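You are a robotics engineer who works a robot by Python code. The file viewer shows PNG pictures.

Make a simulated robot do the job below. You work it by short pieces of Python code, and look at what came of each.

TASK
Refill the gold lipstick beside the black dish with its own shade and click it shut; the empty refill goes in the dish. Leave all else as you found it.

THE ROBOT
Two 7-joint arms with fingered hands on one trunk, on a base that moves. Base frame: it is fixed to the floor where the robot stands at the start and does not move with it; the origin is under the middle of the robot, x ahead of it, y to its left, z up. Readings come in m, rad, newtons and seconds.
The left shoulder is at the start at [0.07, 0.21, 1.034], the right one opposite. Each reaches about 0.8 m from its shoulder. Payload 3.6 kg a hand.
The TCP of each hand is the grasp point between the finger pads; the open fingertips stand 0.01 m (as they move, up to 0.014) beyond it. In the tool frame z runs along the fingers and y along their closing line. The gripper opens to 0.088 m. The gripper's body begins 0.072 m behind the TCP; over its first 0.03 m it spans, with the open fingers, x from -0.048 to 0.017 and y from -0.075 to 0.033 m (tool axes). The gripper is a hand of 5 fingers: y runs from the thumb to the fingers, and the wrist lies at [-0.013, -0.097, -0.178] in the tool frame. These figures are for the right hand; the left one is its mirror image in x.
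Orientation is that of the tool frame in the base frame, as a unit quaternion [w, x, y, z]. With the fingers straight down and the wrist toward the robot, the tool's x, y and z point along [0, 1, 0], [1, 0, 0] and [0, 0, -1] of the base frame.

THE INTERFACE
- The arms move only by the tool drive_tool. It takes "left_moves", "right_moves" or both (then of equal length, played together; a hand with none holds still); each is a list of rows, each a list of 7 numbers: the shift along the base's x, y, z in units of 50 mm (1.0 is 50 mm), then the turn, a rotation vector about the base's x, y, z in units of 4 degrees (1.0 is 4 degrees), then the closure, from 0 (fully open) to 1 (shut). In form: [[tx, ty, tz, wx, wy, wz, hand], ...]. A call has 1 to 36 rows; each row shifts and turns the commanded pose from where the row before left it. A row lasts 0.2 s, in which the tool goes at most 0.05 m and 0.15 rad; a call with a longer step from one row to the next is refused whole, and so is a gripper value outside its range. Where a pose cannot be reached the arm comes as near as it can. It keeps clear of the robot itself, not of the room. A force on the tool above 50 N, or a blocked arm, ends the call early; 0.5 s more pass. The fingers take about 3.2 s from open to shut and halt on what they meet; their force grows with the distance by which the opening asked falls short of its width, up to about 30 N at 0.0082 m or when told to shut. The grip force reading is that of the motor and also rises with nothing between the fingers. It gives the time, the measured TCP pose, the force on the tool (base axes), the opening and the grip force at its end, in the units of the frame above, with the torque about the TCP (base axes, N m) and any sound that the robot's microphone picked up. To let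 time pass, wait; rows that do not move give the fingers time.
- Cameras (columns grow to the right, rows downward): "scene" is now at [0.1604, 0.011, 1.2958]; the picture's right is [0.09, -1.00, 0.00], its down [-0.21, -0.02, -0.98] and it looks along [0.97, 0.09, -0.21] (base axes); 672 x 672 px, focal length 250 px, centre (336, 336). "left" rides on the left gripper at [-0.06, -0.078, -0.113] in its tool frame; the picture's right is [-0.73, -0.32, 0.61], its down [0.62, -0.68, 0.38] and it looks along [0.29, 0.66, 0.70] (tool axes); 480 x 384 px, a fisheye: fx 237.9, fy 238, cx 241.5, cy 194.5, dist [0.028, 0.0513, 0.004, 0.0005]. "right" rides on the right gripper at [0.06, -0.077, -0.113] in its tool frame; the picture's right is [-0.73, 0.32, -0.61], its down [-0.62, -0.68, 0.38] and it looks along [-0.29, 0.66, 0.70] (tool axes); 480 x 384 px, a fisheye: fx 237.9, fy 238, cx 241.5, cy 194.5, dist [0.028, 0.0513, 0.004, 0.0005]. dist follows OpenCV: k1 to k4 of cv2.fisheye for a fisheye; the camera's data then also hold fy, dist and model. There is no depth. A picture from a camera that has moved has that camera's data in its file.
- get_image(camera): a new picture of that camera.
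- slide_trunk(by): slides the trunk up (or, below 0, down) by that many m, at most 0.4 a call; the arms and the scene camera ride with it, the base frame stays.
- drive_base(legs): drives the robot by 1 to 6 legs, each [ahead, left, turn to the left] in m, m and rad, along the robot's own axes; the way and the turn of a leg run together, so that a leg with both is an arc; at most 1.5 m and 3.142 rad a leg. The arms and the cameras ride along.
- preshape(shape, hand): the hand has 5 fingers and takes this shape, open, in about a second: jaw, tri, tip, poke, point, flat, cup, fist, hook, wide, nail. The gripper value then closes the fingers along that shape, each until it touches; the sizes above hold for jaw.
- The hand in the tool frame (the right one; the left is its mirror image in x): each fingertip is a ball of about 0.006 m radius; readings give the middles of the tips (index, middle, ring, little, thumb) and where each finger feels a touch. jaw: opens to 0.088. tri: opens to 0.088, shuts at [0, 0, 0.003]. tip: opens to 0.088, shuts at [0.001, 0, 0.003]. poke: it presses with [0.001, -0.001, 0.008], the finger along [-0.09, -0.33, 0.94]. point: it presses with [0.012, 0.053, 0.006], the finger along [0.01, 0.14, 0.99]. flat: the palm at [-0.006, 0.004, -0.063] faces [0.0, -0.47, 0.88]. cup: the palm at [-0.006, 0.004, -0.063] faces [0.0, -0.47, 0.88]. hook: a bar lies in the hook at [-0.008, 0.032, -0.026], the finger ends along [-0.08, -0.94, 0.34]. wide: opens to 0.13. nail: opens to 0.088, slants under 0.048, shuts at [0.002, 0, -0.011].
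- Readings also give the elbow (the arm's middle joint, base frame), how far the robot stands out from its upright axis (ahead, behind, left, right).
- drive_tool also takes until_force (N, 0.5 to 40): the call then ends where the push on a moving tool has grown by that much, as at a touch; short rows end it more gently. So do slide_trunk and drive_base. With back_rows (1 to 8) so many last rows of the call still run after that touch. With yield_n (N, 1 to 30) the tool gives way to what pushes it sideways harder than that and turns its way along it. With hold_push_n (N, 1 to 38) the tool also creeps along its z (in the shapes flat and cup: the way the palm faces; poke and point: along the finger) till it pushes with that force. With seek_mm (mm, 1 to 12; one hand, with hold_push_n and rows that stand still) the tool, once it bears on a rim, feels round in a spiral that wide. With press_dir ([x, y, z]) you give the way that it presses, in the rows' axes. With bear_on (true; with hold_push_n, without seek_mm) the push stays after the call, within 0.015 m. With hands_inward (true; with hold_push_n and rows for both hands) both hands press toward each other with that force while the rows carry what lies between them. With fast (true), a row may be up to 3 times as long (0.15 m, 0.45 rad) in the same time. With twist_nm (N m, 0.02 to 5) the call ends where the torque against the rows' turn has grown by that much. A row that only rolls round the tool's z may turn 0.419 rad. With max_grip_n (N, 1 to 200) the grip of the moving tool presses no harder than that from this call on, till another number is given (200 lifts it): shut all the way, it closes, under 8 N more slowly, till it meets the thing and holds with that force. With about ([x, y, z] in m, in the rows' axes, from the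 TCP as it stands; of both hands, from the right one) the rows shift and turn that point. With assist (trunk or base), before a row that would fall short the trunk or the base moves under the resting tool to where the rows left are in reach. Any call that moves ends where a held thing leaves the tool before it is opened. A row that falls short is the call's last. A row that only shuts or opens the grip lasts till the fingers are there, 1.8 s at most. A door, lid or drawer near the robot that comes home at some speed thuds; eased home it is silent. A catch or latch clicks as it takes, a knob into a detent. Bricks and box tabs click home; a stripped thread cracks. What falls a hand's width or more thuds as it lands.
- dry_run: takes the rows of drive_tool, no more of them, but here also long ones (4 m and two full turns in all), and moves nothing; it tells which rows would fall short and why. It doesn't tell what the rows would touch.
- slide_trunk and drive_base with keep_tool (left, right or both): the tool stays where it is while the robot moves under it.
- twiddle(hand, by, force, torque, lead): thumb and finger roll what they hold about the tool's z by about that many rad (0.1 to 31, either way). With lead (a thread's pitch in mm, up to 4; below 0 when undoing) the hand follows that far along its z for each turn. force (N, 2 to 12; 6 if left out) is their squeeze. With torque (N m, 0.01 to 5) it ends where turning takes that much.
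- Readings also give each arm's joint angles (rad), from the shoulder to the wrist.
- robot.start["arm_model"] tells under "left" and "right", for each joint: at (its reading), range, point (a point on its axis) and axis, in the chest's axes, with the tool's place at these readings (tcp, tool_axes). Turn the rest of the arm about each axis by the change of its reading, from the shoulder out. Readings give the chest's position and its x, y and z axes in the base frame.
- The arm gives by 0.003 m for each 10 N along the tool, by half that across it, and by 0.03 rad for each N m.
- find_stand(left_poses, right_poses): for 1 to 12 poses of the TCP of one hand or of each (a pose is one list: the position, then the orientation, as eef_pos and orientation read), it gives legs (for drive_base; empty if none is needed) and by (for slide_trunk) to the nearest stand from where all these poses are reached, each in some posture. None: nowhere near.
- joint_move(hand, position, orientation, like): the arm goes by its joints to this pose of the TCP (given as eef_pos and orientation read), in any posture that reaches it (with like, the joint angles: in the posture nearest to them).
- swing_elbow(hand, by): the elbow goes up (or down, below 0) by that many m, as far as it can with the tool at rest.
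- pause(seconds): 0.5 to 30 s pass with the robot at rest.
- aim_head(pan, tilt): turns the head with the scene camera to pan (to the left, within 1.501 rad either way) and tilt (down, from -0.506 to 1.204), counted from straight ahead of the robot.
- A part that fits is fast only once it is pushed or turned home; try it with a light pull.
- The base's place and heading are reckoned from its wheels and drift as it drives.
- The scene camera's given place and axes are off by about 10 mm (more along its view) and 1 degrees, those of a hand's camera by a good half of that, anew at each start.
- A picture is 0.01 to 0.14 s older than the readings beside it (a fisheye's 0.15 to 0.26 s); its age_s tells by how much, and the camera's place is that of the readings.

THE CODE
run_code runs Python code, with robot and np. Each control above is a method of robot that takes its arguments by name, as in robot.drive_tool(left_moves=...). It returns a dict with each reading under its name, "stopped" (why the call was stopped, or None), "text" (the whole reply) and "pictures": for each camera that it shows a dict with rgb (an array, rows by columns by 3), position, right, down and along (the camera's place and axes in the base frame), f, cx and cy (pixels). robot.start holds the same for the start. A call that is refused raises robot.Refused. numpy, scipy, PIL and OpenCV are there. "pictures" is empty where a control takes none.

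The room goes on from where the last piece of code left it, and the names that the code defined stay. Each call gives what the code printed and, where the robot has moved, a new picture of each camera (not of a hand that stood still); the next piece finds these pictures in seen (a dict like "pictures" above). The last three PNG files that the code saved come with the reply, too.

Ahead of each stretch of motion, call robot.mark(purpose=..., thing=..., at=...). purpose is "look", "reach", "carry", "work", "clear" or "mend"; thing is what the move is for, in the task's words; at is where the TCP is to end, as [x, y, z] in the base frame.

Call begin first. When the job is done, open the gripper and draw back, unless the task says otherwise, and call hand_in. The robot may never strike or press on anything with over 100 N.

Request:
begin()

```text
The code runs in /workdir/runs/start0.
time: 0.0
left_eef_pos: [0.4108, 0.3926, 0.9591]
left_orientation: [0.0, 0.707, 0.707, -0.001]
left_ft_force: [0.2, 0.6, -0.2]
left_ft_torque: [-0.03, -0.01, -0.01]
left_gripper_width: 0.0881
left_gripper_force: 0.1
left_shape: jaw
left_fingertips: [[-0.0045, 0.0493, 0.0022], [0.0096, 0.0495, 0.0029], [0.0231, 0.0499, 0.0005], [0.036, 0.0482, -0.0155], [-0.0002, -0.0495, 0.0008]]
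left_joint angles: [-0.744, 1.449, 1.183, 2.183, 1.431, -1.414, 0.506]
left_elbow: [0.0741, 0.5175, 1.0182]
right_eef_pos: [0.5567, -0.1158, 0.999]
right_orientation: [0.0, 0.707, 0.708, -0.001]
right_ft_force: [-0.3, 0.1, -0.2]
right_ft_torque: [0.0, 0.0, -0.01]
right_gripper_width: 0.0876
right_gripper_force: 0.1
right_shape: jaw
right_fingertips: [[0.0054, 0.0489, 0.002], [-0.0088, 0.0499, 0.0028], [-0.0231, 0.0501, -0.0002], [-0.0365, 0.0475, -0.0167], [-0.0004, -0.0501, 0.0008]]
right_joint angles: [1.969, 0.667, -1.623, 1.785, 1.333, -1.412, 1.141]
right_elbow: [0.3102, -0.3775, 1.1314]
trunk travel left (down, up): [-0.569, 0.371]
robot x, y, heading: [0.0007, -0.0014, -0.005]
stands out: [0.62, 0.267, 0.584, 0.44]
chest position: [0.0025, 0.0008, 1.0341]
chest axes: [[1.0, 0.0, -0.0022], [0.0, 1.0, -0.0009], [0.0022, 0.0009, 1.0]]
head pan, tilt: [0.093, 0.206]
at 0 s; pictures: scene, right, left
```

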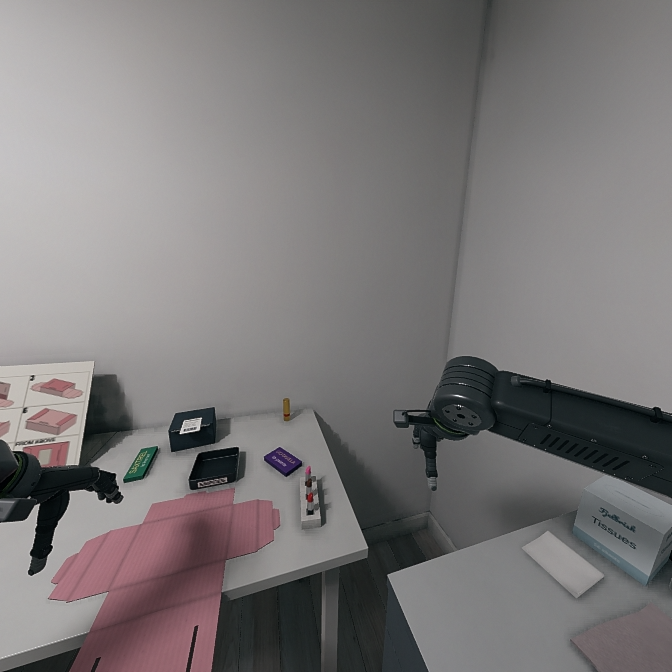

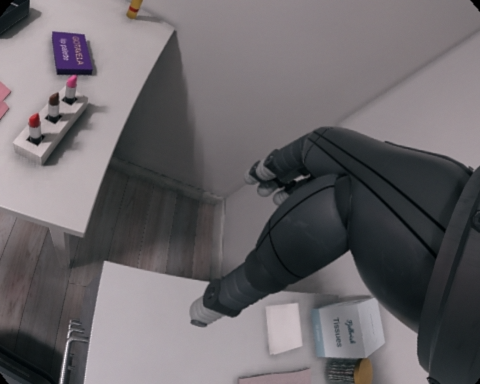

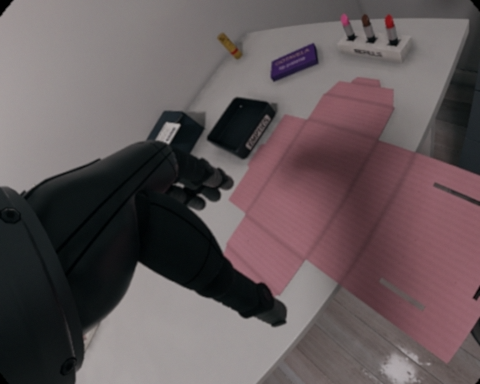

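```python
from PIL import Image
import cv2
S=robot.start
print(S.keys())
for k,p in S['pictures'].items():
    print(k,{a:(b if a!='rgb' else b.shape) for a,b in p.items()})
print(S['arm_model'])
def crop(p,box,s,name):
    im=Image.fromarray(np.array(p['rgb'],dtype=np.uint8)).crop(box)
    im=im.resize((im.width*s,im.height*s),Image.LANCZOS); im.save(name)
crop(S['pictures']['scene'],(110,380,370,560),5,'a.png')
crop(S['pictures']['left'],(190,0,450,170),5,'b.png')
crop(S['pictures']['right'],(0,0,200,180),5,'c.png')
```

```text
dict_keys(['stopped', 'text', 'time', 'left_eef_pos', 'left_orientation', 'left_ft_force', 'left_ft_torque', 'left_gripper_width', 'left_gripper_force', 'left_shape', 'left_fingertips', 'left_joint angles', 'left_elbow', 'right_eef_pos', 'right_orientation', 'right_ft_force', 'right_ft_torque', 'right_gripper_width', 'right_gripper_force', 'right_shape', 'right_fingertips', 'right_joint angles', 'right_elbow', 'trunk travel left (down, up)', 'robot x, y, heading', 'stands out', 'chest position', 'chest axes', 'head pan, tilt', 'pictures', 'arm_model'])
scene {'position': array([0.1604, 0.011 , 1.2958]), 'right': array([ 9.150e-02, -9.958e-01,  7.000e-04]), 'down': array([-0.2061, -0.0196, -0.9783]), 'along': array([ 0.9742,  0.0894, -0.207 ]), 'f': 249.6, 'cx': 336.0, 'cy': 336.0, 'age_s': 0.048, 'rgb': (672, 672, 3)}
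right {'position': array([ 0.4778, -0.0561,  1.1125]), 'right': array([ 0.324 , -0.7253,  0.6075]), 'down': array([-0.6804, -0.6248, -0.383 ]), 'along': array([ 0.6573, -0.2892, -0.6959]), 'f': 237.9, 'cx': 241.5, 'cy': 194.5, 'fy': 238.0, 'dist': array([0.028 , 0.0513, 0.004 , 0.0005]), 'model': 'fisheye', 'age_s': 0.183, 'rgb': (384, 480, 3)}
left {'position': array([0.3343, 0.3332, 1.0742]), 'right': array([-0.323 , -0.7261, -0.607 ]), 'down': array([-0.6812,  0.6236, -0.3834]), 'along': array([ 0.6569,  0.2896, -0.6961]), 'f': 237.9, 'cx': 241.5, 'cy': 194.5, 'fy': 238.0, 'dist': array([0.028 , 0.0513, 0.004 , 0.0005]), 'model': 'fisheye', 'age_s': 0.216, 'rgb': (384, 480, 3)}
{'left': {'at': [-0.74316, 1.4495, 1.18281, 2.18323, 1.43187, -1.41319, 0.50615], 'range': [[-1.15192, 2.96706], [-0.40143, 2.56563], [-2.56563, 2.56563], [0.03491, 2.51327], [-2.86234, 2.86234], [-1.41372, 1.41372], [-3.00197, 3.00197]], 'point': [[0.0677, 0.1414, 0.0004], [0.0677, 0.2093, 0.0005], [0.0602, 0.3007, -0.0076], [0.0688, 0.5171, -0.0143], [0.1549, 0.498, 0.0276], [0.3099, 0.4031, 0.1062], [0.3431, 0.4031, 0.0624]], 'axis': [[0.0, -1.0, -0.0009], [0.7378, 0.0006, -0.675], [0.0817, -0.9927, 0.0884], [0.4296, -0.045, -0.9019], [-0.7828, 0.4793, -0.3967], [-0.3863, -0.8743, -0.294], [-0.6046, -0.0007, 0.7966]], 'slides': [False, False, False, False, False, False, False], 'tcp': [0.4074, 0.3906, -0.0713], 'tool_axes': [[0.0001, 1.0, 0.001], [1.0, -0.0001, 0.0034], [0.0034, 0.001, -1.0]]}, 'right': {'at': [1.96891, 0.66759, -1.62403, 1.78495, 1.33343, -1.4118, 1.14075], 'range': [[-1.15192, 2.96706], [-0.40143, 2.56563], [-2.56563, 2.56563], [0.03491, 2.51327], [-2.86234, 2.86234], [-1.41372, 1.41372], [-3.00197, 3.00197]], 'point': [[0.0677, -0.1433, 0.0002], [0.0677, -0.2112, 0.0001],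 [0.1343, -0.2682, 0.0282], [0.3067, -0.3784, 0.0994], [0.3704, -0.3075, 0.1208], [0.4541, -0.1297, 0.1452], [0.4873, -0.1297, 0.1014]], 'axis': [[0.0, -1.0, -0.0009], [0.3897, 0.0008, -0.921], [0.7233, -0.6193, 0.3055], [-0.3588, 0.0409, 0.9325], [0.4228, 0.8978, 0.1233], [0.7244, -0.4166, 0.5492], [0.6045, 0.0011, -0.7966]], 'slides': [False, False, False, False, False, False, False], 'tcp': [0.5516, -0.1169, -0.0323], 'tool_axes': [[-0.0009, 1.0, 0.0006], [1.0, 0.0009, 0.0034], [0.0034, 0.0006, -1.0]]}}
at 0 s; pictures: a.png, b.png, c.png
```

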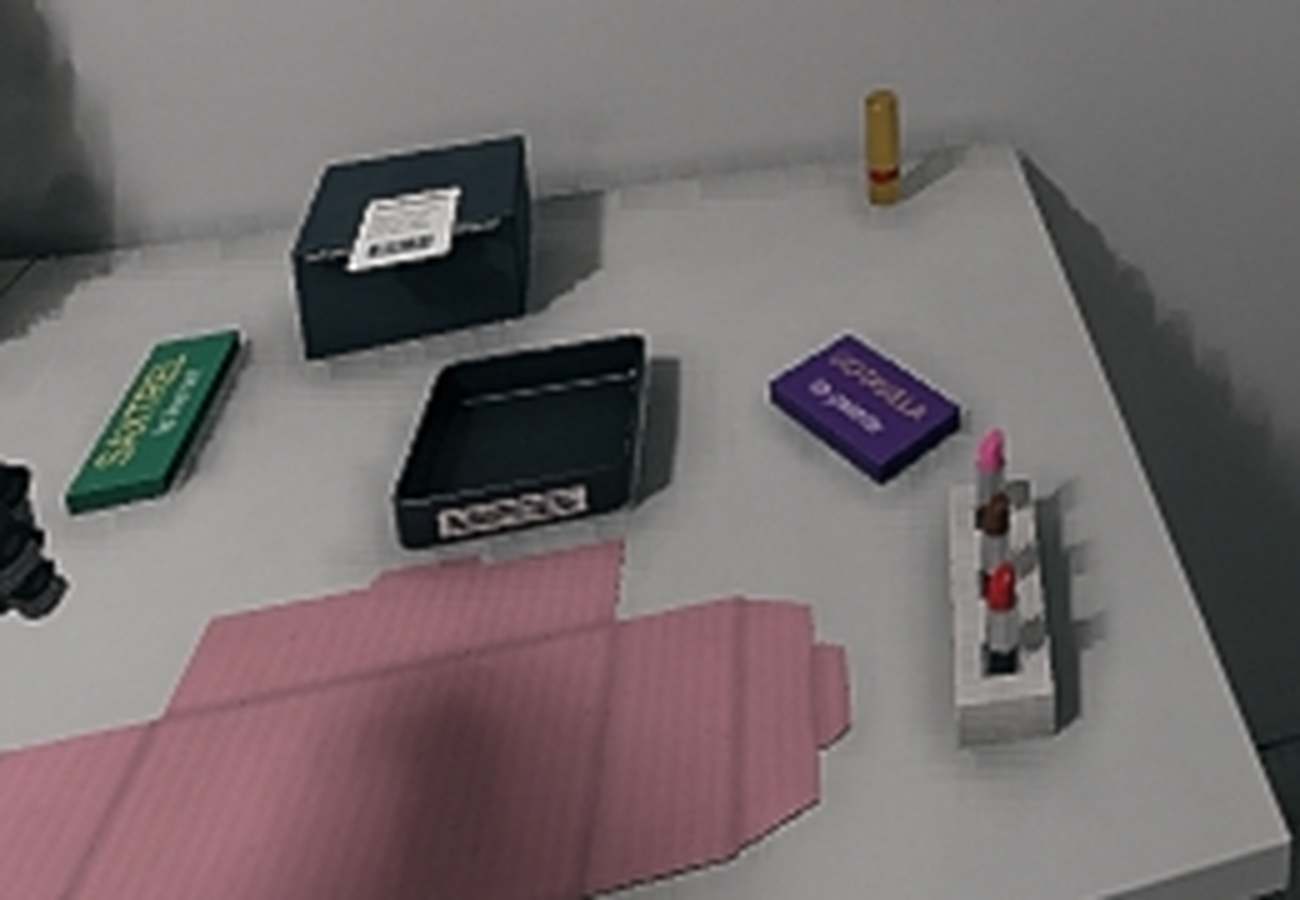

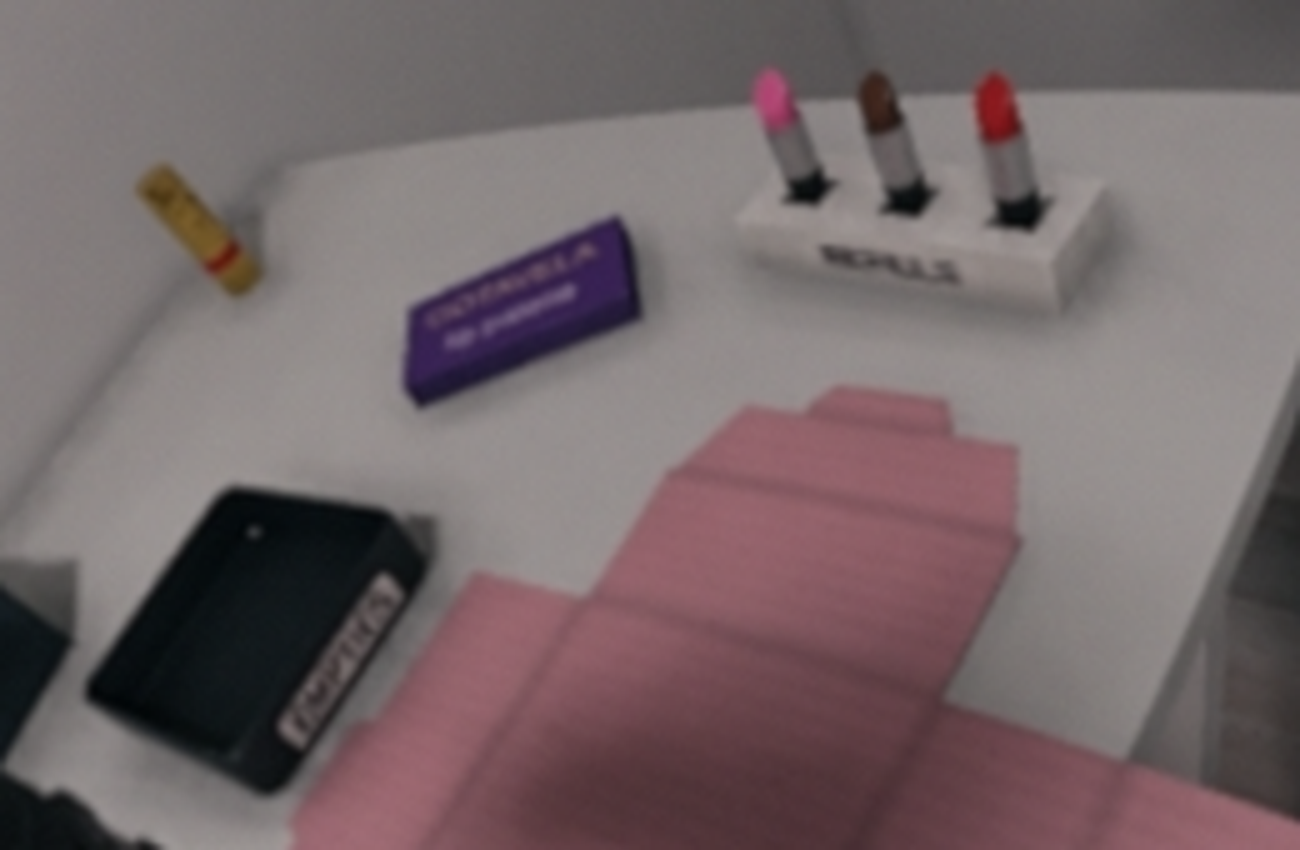

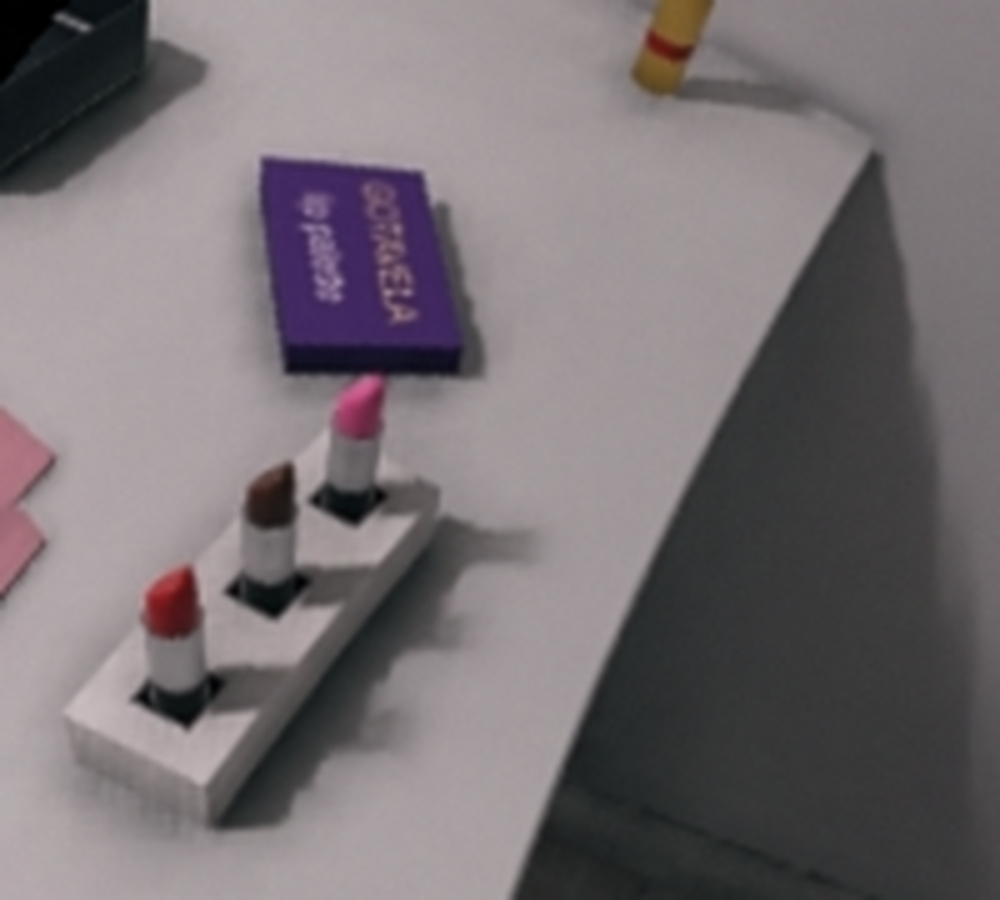

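```python
from scipy.spatial.transform import Rotation as R
np.set_printoptions(precision=4,suppress=True,linewidth=160)
def ray(p,u,v):
    x=(u-p['cx'])/p['f']; y=(v-p['cy'])/p.get('fy',p['f'])
    if p.get('model')=='fisheye':
        td=np.hypot(x,y); k=p['dist']; t=td
        for _ in range(20):
            f=t*(1+k[0]*t**2+k[1]*t**4+k[2]*t**6+k[3]*t**8)-td
            df=1+3*k[0]*t**2+5*k[1]*t**4+7*k[2]*t**6+9*k[3]*t**8
            t-=f/df
        d=np.array([x/td*np.sin(t),y/td*np.sin(t),np.cos(t)])
    else:
        d=np.array([x,y,1.]);d/=np.linalg.norm(d)
    return np.array(p['position']),d[0]*np.array(p['right'])+d[1]*np.array(p['down'])+d[2]*np.array(p['along'])
def proj(p,X):
    d=np.array(X)-p['position']; x,y,z=d@p['right'],d@p['down'],d@p['along']
    if p.get('model')=='fisheye':
        r=np.hypot(x,y); t=np.arctan2(r,z); k=p['dist']
        td=t*(1+k[0]*t**2+k[1]*t**4+k[2]*t**6+k[3]*t**8)
        return np.array([p['cx']+p['f']*td*x/r,p['cy']+p['fy']*td*y/r]).T
    return np.array([p['cx']+p['f']*x/z,p['cy']+p['f']*y/z]).T
def tri(obs):
    A=np.zeros((3,3));b=np.zeros(3)
    rs=[ray(*o) for o in obs]
    for o,d in rs:
        M=np.eye(3)-np.outer(d,d);A+=M;b+=M@o
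    X=np.linalg.solve(A,b)
    return X,[round(float(np.linalg.norm(np.cross(X-o,d))),4) for o,d in rs]
def onz(p,u,v,z):
    o,d=ray(p,u,v); return o+d*(z-o[2])/d[2]
P0=S['pictures']; sc,lc,rc=P0['scene'],P0['left'],P0['right']
A=lambda x,y:(sc,110+x/5,380+y/5)
B=lambda x,y:(lc,190+x/5,y/5)
C=lambda x,y:(rc,x/5,y/5)
pts={'red tip':[A(1005,565),B(995,72),C(187,566)],
'brown tip':[A(1000,495),B(877,72),C(288,463)],
'pink tip':[A(997,429),B(772,68),C(380,374)],
'lip bottom':[A(885,200),B(243,282),C(657,82)],
'lip band':[A(884,174),B(222,258),C(670,44)],
'lip top':[A(881,94),B(153,175)],
'rack near-left top':[A(955,705),B(1056,260),C(68,713)],
'rack near-right top':[A(1053,697),B(1108,183),C(205,788)],
'table far right':[A(1014,146),B(283,168),C(873,150)],
'table near right':[(sc,368,548),(lc,469,19),(rc,84,233)],
'palette':[A(883,462),B(620,215),C(286,345)],
}
for k,o in pts.items(): print(k,*tri(o))
```

```text
red tip [0.5953 0.1021 0.8738] [0.0043, 0.0034, 0.0011]
brown tip [0.633  0.1121 0.8733] [0.0044, 0.0034, 0.0011]
pink tip [0.6708 0.1216 0.8749] [0.0041, 0.0034, 0.0008]
lip bottom [0.9755 0.2697 0.8083] [0.0059, 0.0089, 0.0033]
lip band [0.9746 0.2698 0.8288] [0.0055, 0.0076, 0.0027]
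lip top [0.976  0.2684 0.8911] [0.0045, 0.0045]
rack near-left top [0.5698 0.1181 0.8279] [0.0029, 0.0034, 0.0013]
rack near-right top [0.5804 0.0807 0.8256] [0.0038, 0.0048, 0.0012]
table far right [1.0731 0.1933 0.8042] [0.0076, 0.012, 0.0052]
table near right [ 0.55   -0.0168  0.8041] [0.0046, 0.0056, 0.0025]
palette [0.6899 0.18   0.843 ] [0.0099, 0.016, 0.0081]
at 0 s; pictures: none, as the robot has not moved
```

```python
def topdown(p,z,xr,yr,res,name,grid=0.1):
    xs=np.arange(xr[1],xr[0],-res); ys=np.arange(yr[1],yr[0],-res)
    X,Y=np.meshgrid(xs,ys,indexing='ij'); Pt=np.stack([X.ravel(),Y.ravel(),np.full(X.size,z)],1)
    uv=proj(p,Pt); 
    bad=((Pt-p['position'])@p['along'])<0.01; uv[bad]=-10
    im=cv2.remap(np.array(p['rgb'],dtype=np.uint8),uv[:,0].reshape(X.shape).astype(np.float32)-0.5,uv[:,1].reshape(X.shape).astype(np.float32)-0.5,cv2.INTER_CUBIC)
    for x in np.arange(np.ceil(xr[0]/grid)*grid,xr[1],grid):
        r=int((xr[1]-x)/res); cv2.line(im,(0,r),(im.shape[1],r),(0,255,255),1); cv2.putText(im,'%.2f'%x,(0,r),0,0.5,(255,255,0))
    for y in np.arange(np.ceil(yr[0]/grid)*grid,yr[1],grid):
        c=int((yr[1]-y)/res); cv2.line(im,(c,0),(c,im.shape[0]),(0,255,255),1); cv2.putText(im,'%.2f'%y,(c,12),0,0.5,(255,255,0))
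    Image.fromarray(im).save(name)
topdown(sc,0.805,(0.1,1.2),(-0.7,1.0),0.00125,'a.png')
topdown(lc,0.805,(0.0,1.2),(-0.5,1.0),0.00125,'b.png')
topdown(rc,0.805,(-0.1,1.1),(-0.8,0.6),0.00125,'c.png')
```

```text
at 0 s; pictures: a.png, b.png, c.png
```

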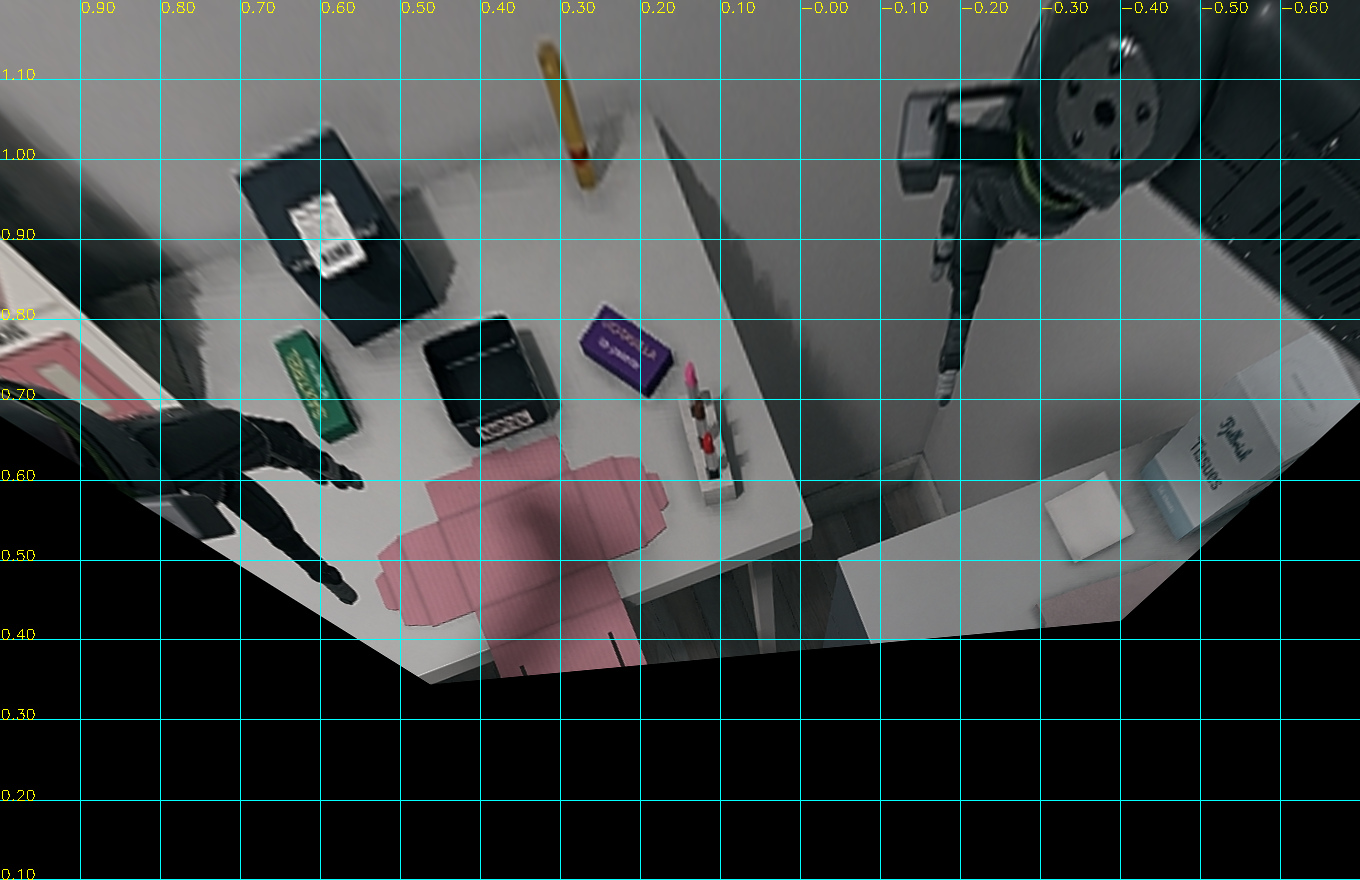

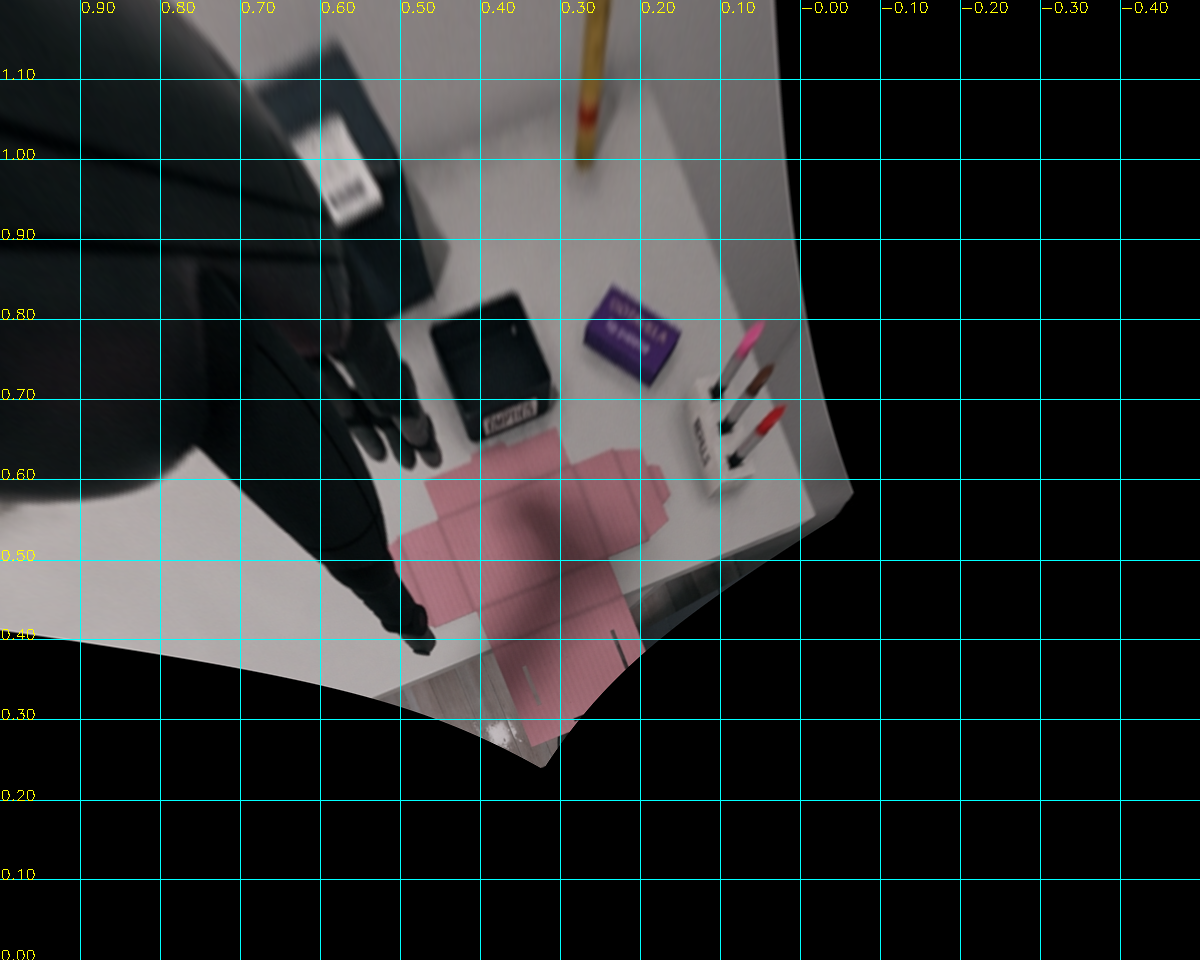

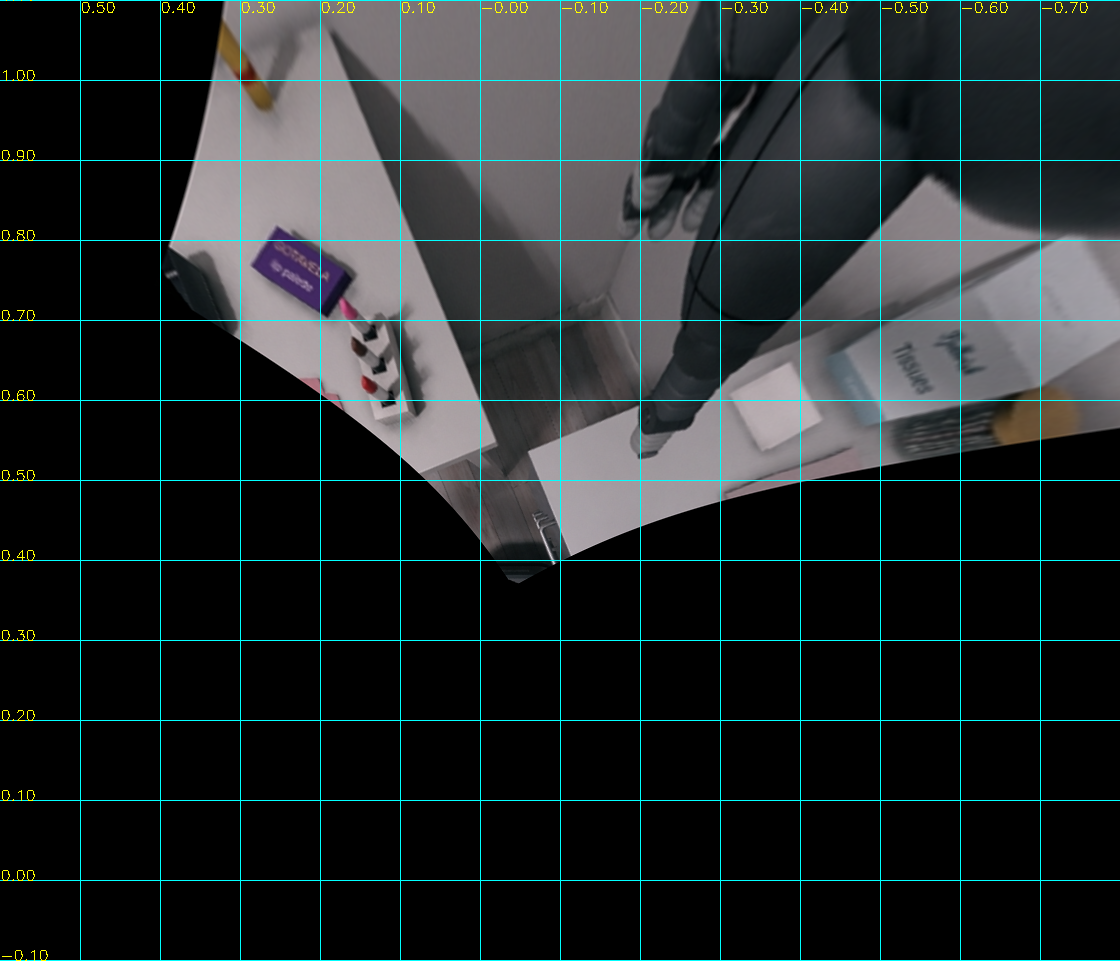

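```python
robot.mark(purpose="look",thing="room between the robot and the table with the gold lipstick",at=list(S['right_eef_pos']))
r=robot.aim_head(pan=0.1,tilt=1.1)
print(r['text'])
```

```text
time: 1.6
left_eef_pos: [0.4109, 0.3924, 0.9592]
left_orientation: [0.0, 0.707, 0.707, -0.001]
left_ft_force: [0.3, -0.3, -0.2]
left_ft_torque: [0.01, 0.03, -0.02]
left_gripper_width: 0.0881
left_gripper_force: 0.0
left_shape: jaw
left_fingertips: [[-0.0045, 0.0493, 0.0022], [0.0096, 0.0495, 0.0029], [0.0231, 0.0499, 0.0005], [0.036, 0.0482, -0.0155], [-0.0002, -0.0495, 0.0008]]
left_joint angles: [-0.744, 1.45, 1.183, 2.182, 1.433, -1.414, 0.506]
left_elbow: [0.0741, 0.5175, 1.0182]
right_eef_pos: [0.5568, -0.1159, 0.9991]
right_orientation: [0.0, 0.707, 0.708, -0.001]
right_ft_force: [0.4, 0.0, 0.2]
right_ft_torque: [0.01, 0.01, -0.01]
right_gripper_width: 0.0876
right_gripper_force: 0.1
right_shape: jaw
right_fingertips: [[0.0054, 0.0489, 0.002], [-0.0088, 0.0499, 0.0028], [-0.0231, 0.0501, -0.0002], [-0.0365, 0.0475, -0.0167], [-0.0004, -0.0501, 0.0008]]
right_joint angles: [1.969, 0.667, -1.623, 1.784, 1.335, -1.414, 1.14]
right_elbow: [0.3102, -0.3775, 1.1314]
trunk travel left (down, up): [-0.569, 0.371]
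robot x, y, heading: [0.0007, -0.0014, -0.005]
stands out: [0.62, 0.267, 0.584, 0.44]
chest position: [0.0025, 0.0007, 1.0341]
chest axes: [[1.0, 0.0, -0.0022], [0.0, 1.0, -0.0009], [0.0022, 0.0009, 1.0]]
head pan, tilt: [0.101, 1.101]
at 2 s; pictures: scene
```

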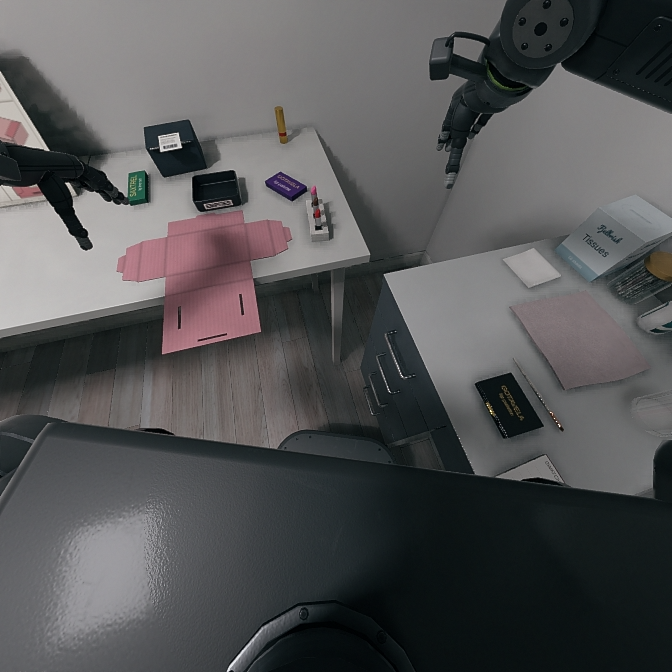

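```python
s1=seen['scene']; print({a:b for a,b in s1.items() if a!='rgb'})
topdown(s1,0.805,(-0.1,1.2),(-0.8,1.0),0.0014,'a.png')
topdown(s1,0.0,(-0.1,1.2),(-0.8,1.0),0.0014,'b.png')
crop(s1,(250,230,672,500),3,'c.png')
for z in (0.1,0.2,0.3):
    print(z,[onz(s1,u,v,z)[:2] for u,v in [(279,448),(300,430),(365,436),(392,460),(150,428),(175,435)]])
print('cab corner',tri([(s1,385,274),(sc,388,574),(rc,105,261)]))
print('card',onz(s1,162,354,0.807),onz(s1,261,332,0.807))
print('leg',onz(s1,337,364,0))
print('chest edge', onz(s1,336,456,1.15),onz(s1,336,456,1.12))
```

```text
{'position': array([0.1222, 0.0081, 1.2105]), 'right': array([ 0.1004, -0.9949,  0.0007]), 'down': array([-0.888 , -0.0899, -0.4509]), 'along': array([ 0.4487,  0.0446, -0.8926]), 'f': 249.6, 'cx': 336.0, 'cy': 336.0, 'age_s': 0.046}
0.1 [array([0.1499, 0.2428]), array([0.2265, 0.1693]), array([ 0.2304, -0.1026]), array([ 0.1521, -0.214 ]), array([0.171 , 0.7973]), array([0.1551, 0.6822])]
0.2 [array([0.1474, 0.2217]), array([0.2171, 0.1548]), array([ 0.2207, -0.0927]), array([ 0.1494, -0.194 ]), array([0.1666, 0.7263]), array([0.1521, 0.6215])]
0.3 [array([0.1449, 0.2005]), array([0.2077, 0.1403]), array([ 0.2109, -0.0827]), array([ 0.1467, -0.174 ]), array([0.1622, 0.6552]), array([0.1492, 0.5608])]
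cab corner (array([ 0.5506, -0.0629,  0.7309]), [0.0091, 0.0074, 0.0019])
card [0.2594 0.3271 0.807 ] [0.3194 0.1653 0.807 ]
leg [0.5707 0.0473 0.    ]
chest edge [0.1234 0.0082 1.15  ] [0.124  0.0082 1.12  ]
at 2 s; pictures: a.png, b.png, c.png
```

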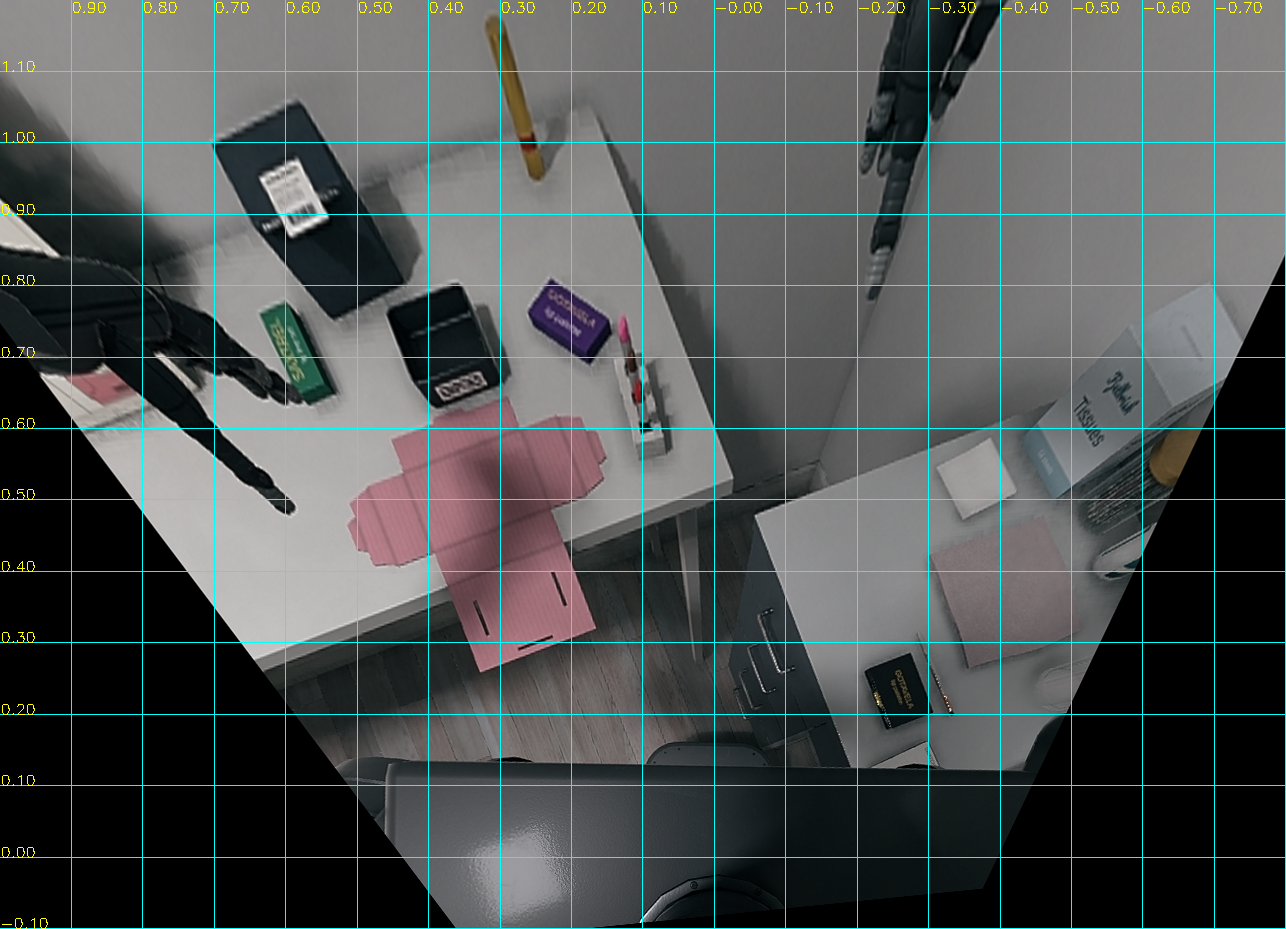

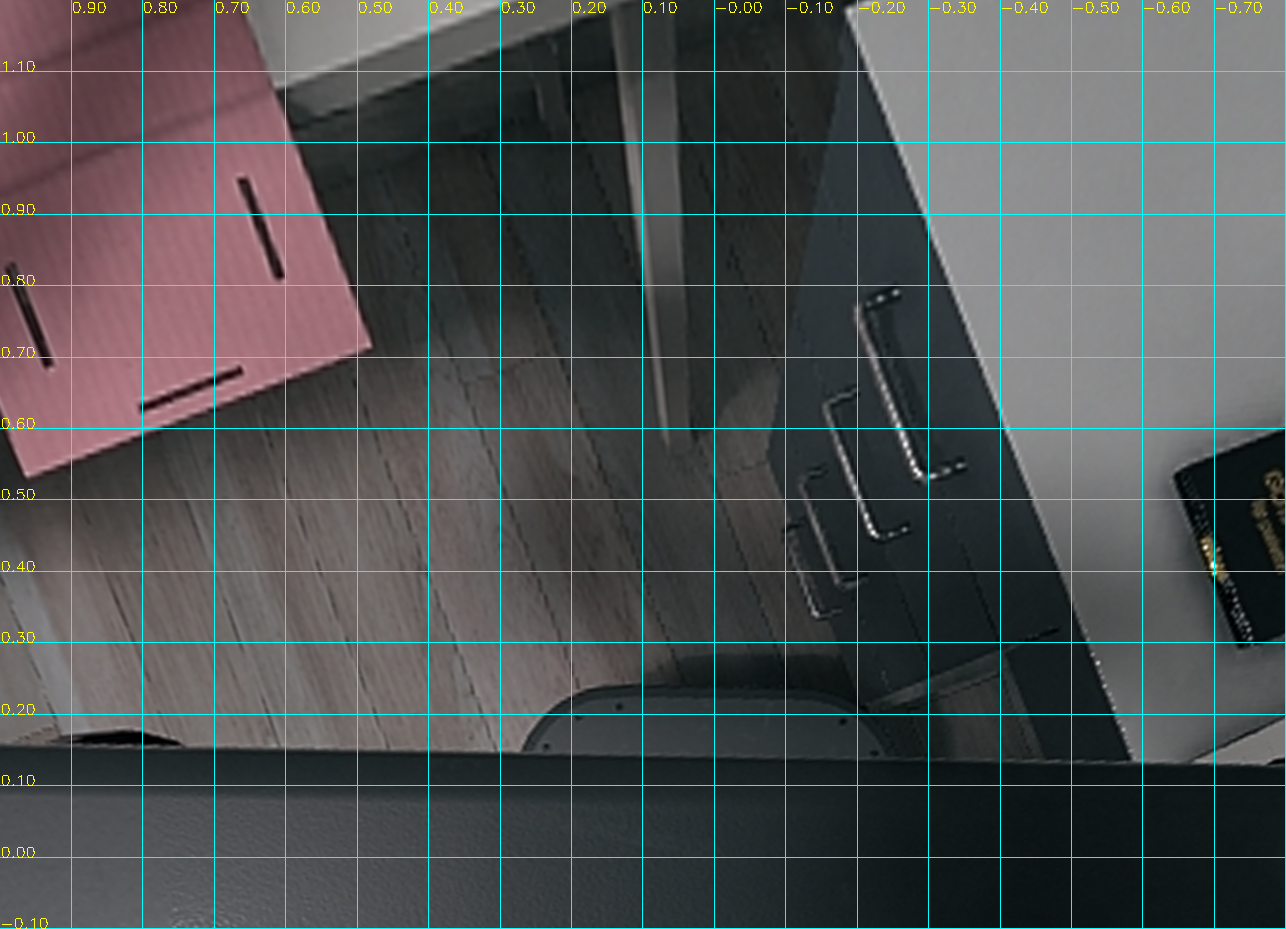

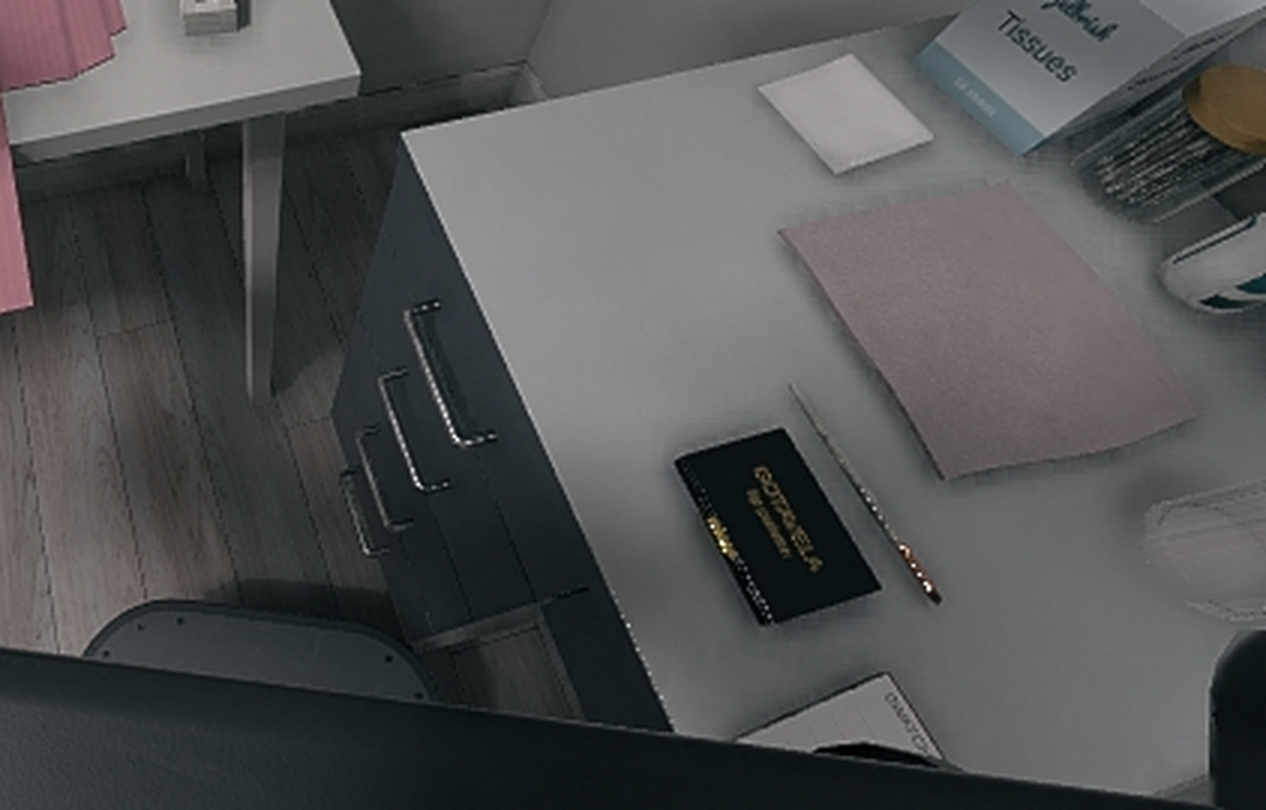

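```python
from scipy.optimize import least_squares
AM=S['arm_model']
def fk(h,q):
    m=AM[h]; Rm=np.eye(3); t=np.zeros(3); pts=[]
    for i in range(7):
        p=np.array(m['point'][i]); a=np.array(m['axis'][i]); a=a/np.linalg.norm(a)
        pts.append(Rm@p+t)
        Ri=R.from_rotvec(a*(q[i]-m['at'][i])).as_matrix()
        t=t+Rm@(p-Ri@p); Rm=Rm@Ri
    return Rm@np.array(m['tcp'])+t, Rm@np.array(m['tool_axes']).T, pts
def ik(h,p,Rt,q0,wreg=0.01,qref=None):
    lo,hi=np.array(AM[h]['range']).T
    if qref is None: qref=(lo+hi)/2
    def f(q):
        pp,RR,_=fk(h,q)
        return np.r_[(pp-p)*10,R.from_matrix(RR@Rt.T).as_rotvec()*2,wreg*(q-qref)/(hi-lo)*2]
    s=least_squares(f,np.clip(q0,lo+1e-3,hi-1e-3),bounds=(lo,hi))
    pp,RR,pts=fk(h,s.x)
    return s.x,np.linalg.norm(pp-p),np.linalg.norm(R.from_matrix(RR@Rt.T).as_rotvec()),pts[3]
def Rz(a): return R.from_rotvec([0,0,a]).as_matrix()
def Rdown(yaw): return Rz(yaw)@np.array([[0,1,0],[1,0,0],[0,0,-1.]]).T
def RsideL(yaw,tilt=0):
    z=np.array([np.cos(yaw)*np.cos(tilt),np.sin(yaw)*np.cos(tilt),-np.sin(tilt)]); y=np.array([-np.sin(yaw),np.cos(yaw),0]); return np.stack([np.cross(y,z),y,z],1)
def q2R(q): return R.from_quat([q[1],q[2],q[3],q[0]]).as_matrix()
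def R2q(M): x,y,z,w=R.from_matrix(M).as_quat(); return [w,x,y,z]
D=np.deg2rad
phi=D(21.5)
ctr=Rz(phi)@np.array([0.17,0.07,0]); hd=phi+D(30); print(ctr,hd)
for H in (1.10,1.16):
    toC=lambda X:Rz(-hd)@(np.array(X)-ctr-[0,0,H])
    print('H',H)
    for nm,X,yaws in [('lip',[0.975,0.27,0.875],(-30,-15)),('lip up',[0.975,0.27,0.92],(-30,)),('rack',[0.595,0.102,0.843],(-30,0,30,50)),('dish',[0.71,0.375,0.86],(0,30))]:
        for yw in yaws:
            q,e,er,el=ik('right',toC(X),Rdown(D(yw)),np.array(AM['right']['at']))
            print(nm,toC(X),yw,q.round(2),round(e,4),round(er,3),el.round(2))
    for W in ([0.46,-0.12,0.93-H],[0.5,-0.05,0.93-H]):
        for yw in (20,50):
            q,e,er,el=ik('right',np.array(W)+[0,0,0.05],Rdown(D(yw)),np.array(AM['right']['at']));print('Rwork',W,yw,q.round(2),round(e,4),round(er,3),el.round(2))
            q,e,er,el=ik('right',np.array(W)+[0,0,0.13],Rdown(D(yw)),np.array(AM['right']['at']));print('Rwork up',W,yw,q.round(2),round(e,4),round(er,3),el.round(2))
        for yw in (-60,-80):
            q,e,er,el=ik('left',np.array(W),RsideL(D(yw)),np.array(AM['left']['at']));print('Lwork',W,yw,q.round(2),round(e,4),round(er,3),el.round(2))
```

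```text
[0.1325 0.1274 0.    ] 0.8988445647770797
H 1.1
lip [ 0.636  -0.5706 -0.225 ] -30 [ 1.09  0.81 -0.51  0.74  0.69 -1.12  0.23] 0.0 0.0 [ 0.28 -0.42 -0.08]
lip [ 0.636  -0.5706 -0.225 ] -15 [ 1.13  0.79 -0.44  0.62  0.84 -1.09 -0.18] 0.0 0.0 [ 0.28 -0.42 -0.07]
lip up [ 0.636  -0.5706 -0.18  ] -30 [ 1.18  0.82 -0.53  0.77  0.69 -1.21  0.22] 0.0 0.0 [ 0.28 -0.43 -0.06]
rack [ 0.268  -0.3778 -0.257 ] -30 [ 0.54  2.06 -1.21  2.51  0.6  -0.71  1.65] 0.0332 0.136 [ 0.01 -0.49  0.11]
rack [ 0.268  -0.3778 -0.257 ] 0 [ 0.95  2.16 -1.58  2.51  0.81 -0.44  0.82] 0.0104 0.048 [-0.05 -0.48  0.08]
rack [ 0.268  -0.3778 -0.257 ] 30 [ 0.82  2.15 -1.47  2.41  1.82 -0.31 -0.54] 0.0 0.0 [-0.04 -0.48  0.1 ]
rack [ 0.268  -0.3778 -0.257 ] 50 [ 0.92  2.08 -1.47  2.29  2.18 -0.58 -1.13] 0.0 0.0 [-0.03 -0.49  0.08]
dish [ 0.5532 -0.2978 -0.24  ] 0 [ 0.95  1.08 -0.98  1.85  0.89 -1.17  0.74] 0.0 0.0 [ 0.21 -0.47 -0.08]
dish [ 0.5532 -0.2978 -0.24  ] 30 [ 0.96  1.1  -0.96  1.7   1.33 -1.01 -0.02] 0.0 0.0 [ 0.21 -0.47 -0.08]
Rwork [0.46, -0.12, -0.17000000000000004] 20 [ 1.53  0.91 -1.32  2.24  1.16 -1.4   0.98] 0.0 0.0 [ 0.28 -0.44 -0.  ]
Rwork up [0.46, -0.12, -0.17000000000000004] 20 [ 1.84  0.88 -1.39  2.14  1.41 -1.41  0.95] 0.0 0.0 [ 0.28 -0.43  0.06]
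Rwork [0.46, -0.12, -0.17000000000000004] 50 [ 1.43  0.96 -1.2   2.11  1.45 -1.21  0.28] 0.0 0.0 [ 0.27 -0.45 -0.02]
Rwork up [0.46, -0.12, -0.17000000000000004] 50 [ 1.64  0.91 -1.18  2.02  1.63 -1.32  0.28] 0.0 0.0 [ 0.28 -0.44  0.02]
Lwork [0.46, -0.12, -0.17000000000000004] -60 [-1.15  2.57  0.81  2.35  2.86  0.95  0.58] 0.1077 0.378 [0.32 0.36 0.09]
Lwork [0.46, -0.12, -0.17000000000000004] -80 [-1.15  2.57  0.79  2.27  2.65  0.74  0.7 ] 0.0917 0.265 [0.32 0.36 0.09]
Rwork [0.5, -0.05, -0.17000000000000004] 20 [ 1.64  0.65 -1.47  2.01  1.13 -1.35  1.06] 0.0 0.0 [ 0.33 -0.37  0.02]
Rwork up [0.5, -0.05, -0.17000000000000004] 20 [ 1.86  0.62 -1.46  1.92  1.35 -1.38  1.  ] 0.0 0.0 [ 0.32 -0.37  0.08]
Rwork [0.5, -0.05, -0.17000000000000004] 50 [ 1.54  0.71 -1.36  1.91  1.4  -1.16  0.36] 0.0 0.0 [ 0.32 -0.39  0.  ]
Rwork up [0.5, -0.05, -0.17000000000000004] 50 [ 1.72  0.67 -1.32  1.83  1.58 -1.26  0.33] 0.0 0.0 [ 0.32 -0.38  0.05]
Lwork [0.5, -0.05, -0.17000000000000004] -60 [-1.15  2.57  0.72  2.28  2.81  1.02  0.67] 0.0696 0.268 [0.32 0.36 0.09]
Lwork [0.5, -0.05, -0.17000000000000004] -80 [-1.15  2.57  0.65  2.17  2.45  0.8   0.9 ] 0.0547 0.182 [0.32 0.36 0.09]
H 1.16
lip [ 0.636  -0.5706 -0.285 ] -30 [ 1.01  0.74 -0.42  0.64  0.62 -0.99  0.18] 0.0 0.0 [ 0.28 -0.41 -0.1 ]
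lip [ 0.636  -0.5706 -0.285 ] -15 [ 1.07  0.71 -0.28  0.48  0.74 -0.97 -0.29] 0.0 0.0 [ 0.29 -0.4  -0.09]
lip up [ 0.636  -0.5706 -0.24  ] -30 [ 1.06  0.8  -0.49  0.73  0.68 -1.09  0.22] 0.0 0.0 [ 0.28 -0.42 -0.09]
rack [ 0.268  -0.3778 -0.317 ] -30 [-0.09  1.94 -0.93  2.51  0.02 -0.91  2.22] 0.0166 0.045 [ 0.09 -0.51  0.09]
rack [ 0.268  -0.3778 -0.317 ] 0 [ 0.7   1.98 -1.62  2.48  0.03 -0.5   1.53] 0.0 0.0 [ 0.   -0.5   0.07]
rack [ 0.268  -0.3778 -0.317 ] 30 [ 0.42  2.01 -1.36  2.32  0.59 -0.02  0.64] 0.0 0.0 [ 0.03 -0.5   0.1 ]
rack [ 0.268  -0.3778 -0.317 ] 50 [ 0.87  1.95 -1.61  2.21  2.16 -0.42 -1.23] 0.0 0.0 [ 0.   -0.51  0.05]
dish [ 0.5532 -0.2978 -0.3   ] 0 [ 0.81  1.04 -0.97  1.79  0.78 -1.06  0.75] 0.0 0.0 [ 0.21 -0.46 -0.11]
dish [ 0.5532 -0.2978 -0.3   ] 30 [ 0.84  1.07 -0.98  1.64  1.27 -0.88 -0.05] 0.0 0.0 [ 0.21 -0.47 -0.1 ]
Rwork [0.46, -0.12, -0.22999999999999987] 20 [ 1.32  0.91 -1.29  2.26  0.96 -1.36  0.98] 0.0 0.0 [ 0.27 -0.44 -0.05]
Rwork up [0.46, -0.12, -0.22999999999999987] 20 [ 1.6   0.9  -1.32  2.22  1.22 -1.41  0.98] 0.0 0.0 [ 0.28 -0.43  0.01]
Rwork [0.46, -0.12, -0.22999999999999987] 50 [ 1.27  0.97 -1.22  2.13  1.31 -1.12  0.28] 0.0 0.0 [ 0.26 -0.45 -0.05]
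Rwork up [0.46, -0.12, -0.22999999999999987] 50 [ 1.48  0.95 -1.2   2.1   1.5  -1.24  0.29] 0.0 0.0 [ 0.27 -0.45 -0.01]
Lwork [0.46, -0.12, -0.22999999999999987] -60 [-1.15  2.57  0.73  2.34  2.86  0.89  0.6 ] 0.1335 0.449 [0.32 0.36 0.09]
Lwork [0.46, -0.12, -0.22999999999999987] -80 [-1.15  2.57  0.69  2.26  2.58  0.7   0.74] 0.1211 0.338 [0.32 0.36 0.09]
Rwork [0.5, -0.05, -0.22999999999999987] 20 [ 1.44  0.65 -1.44  2.03  0.95 -1.33  1.06] 0.0 0.0 [ 0.33 -0.37 -0.03]
Rwork up [0.5, -0.05, -0.22999999999999987] 20 [ 1.7   0.64 -1.47  2.    1.19 -1.35  1.05] 0.0 0.0 [ 0.33 -0.37  0.04]
Rwork [0.5, -0.05, -0.22999999999999987] 50 [ 1.4   0.72 -1.37  1.93  1.26 -1.09  0.37] 0.0 0.0 [ 0.32 -0.39 -0.04]
Rwork up [0.5, -0.05, -0.22999999999999987] 50 [ 1.59  0.7  -1.35  1.9   1.45 -1.18  0.36] 0.0 0.0 [ 0.32 -0.39  0.01]
Lwork [0.5, -0.05, -0.22999999999999987] -60 [-1.15  2.57  0.62  2.26  2.74  0.94  0.73] 0.0972 0.354 [0.32 0.36 0.09]
Lwork [0.5, -0.05, -0.22999999999999987] -80 [-1.15  2.57  0.57  2.16  2.4   0.76  0.93] 0.0855 0.273 [0.32 0.36 0.09]
at 2 s; pictures: none, as the robot has not moved
```

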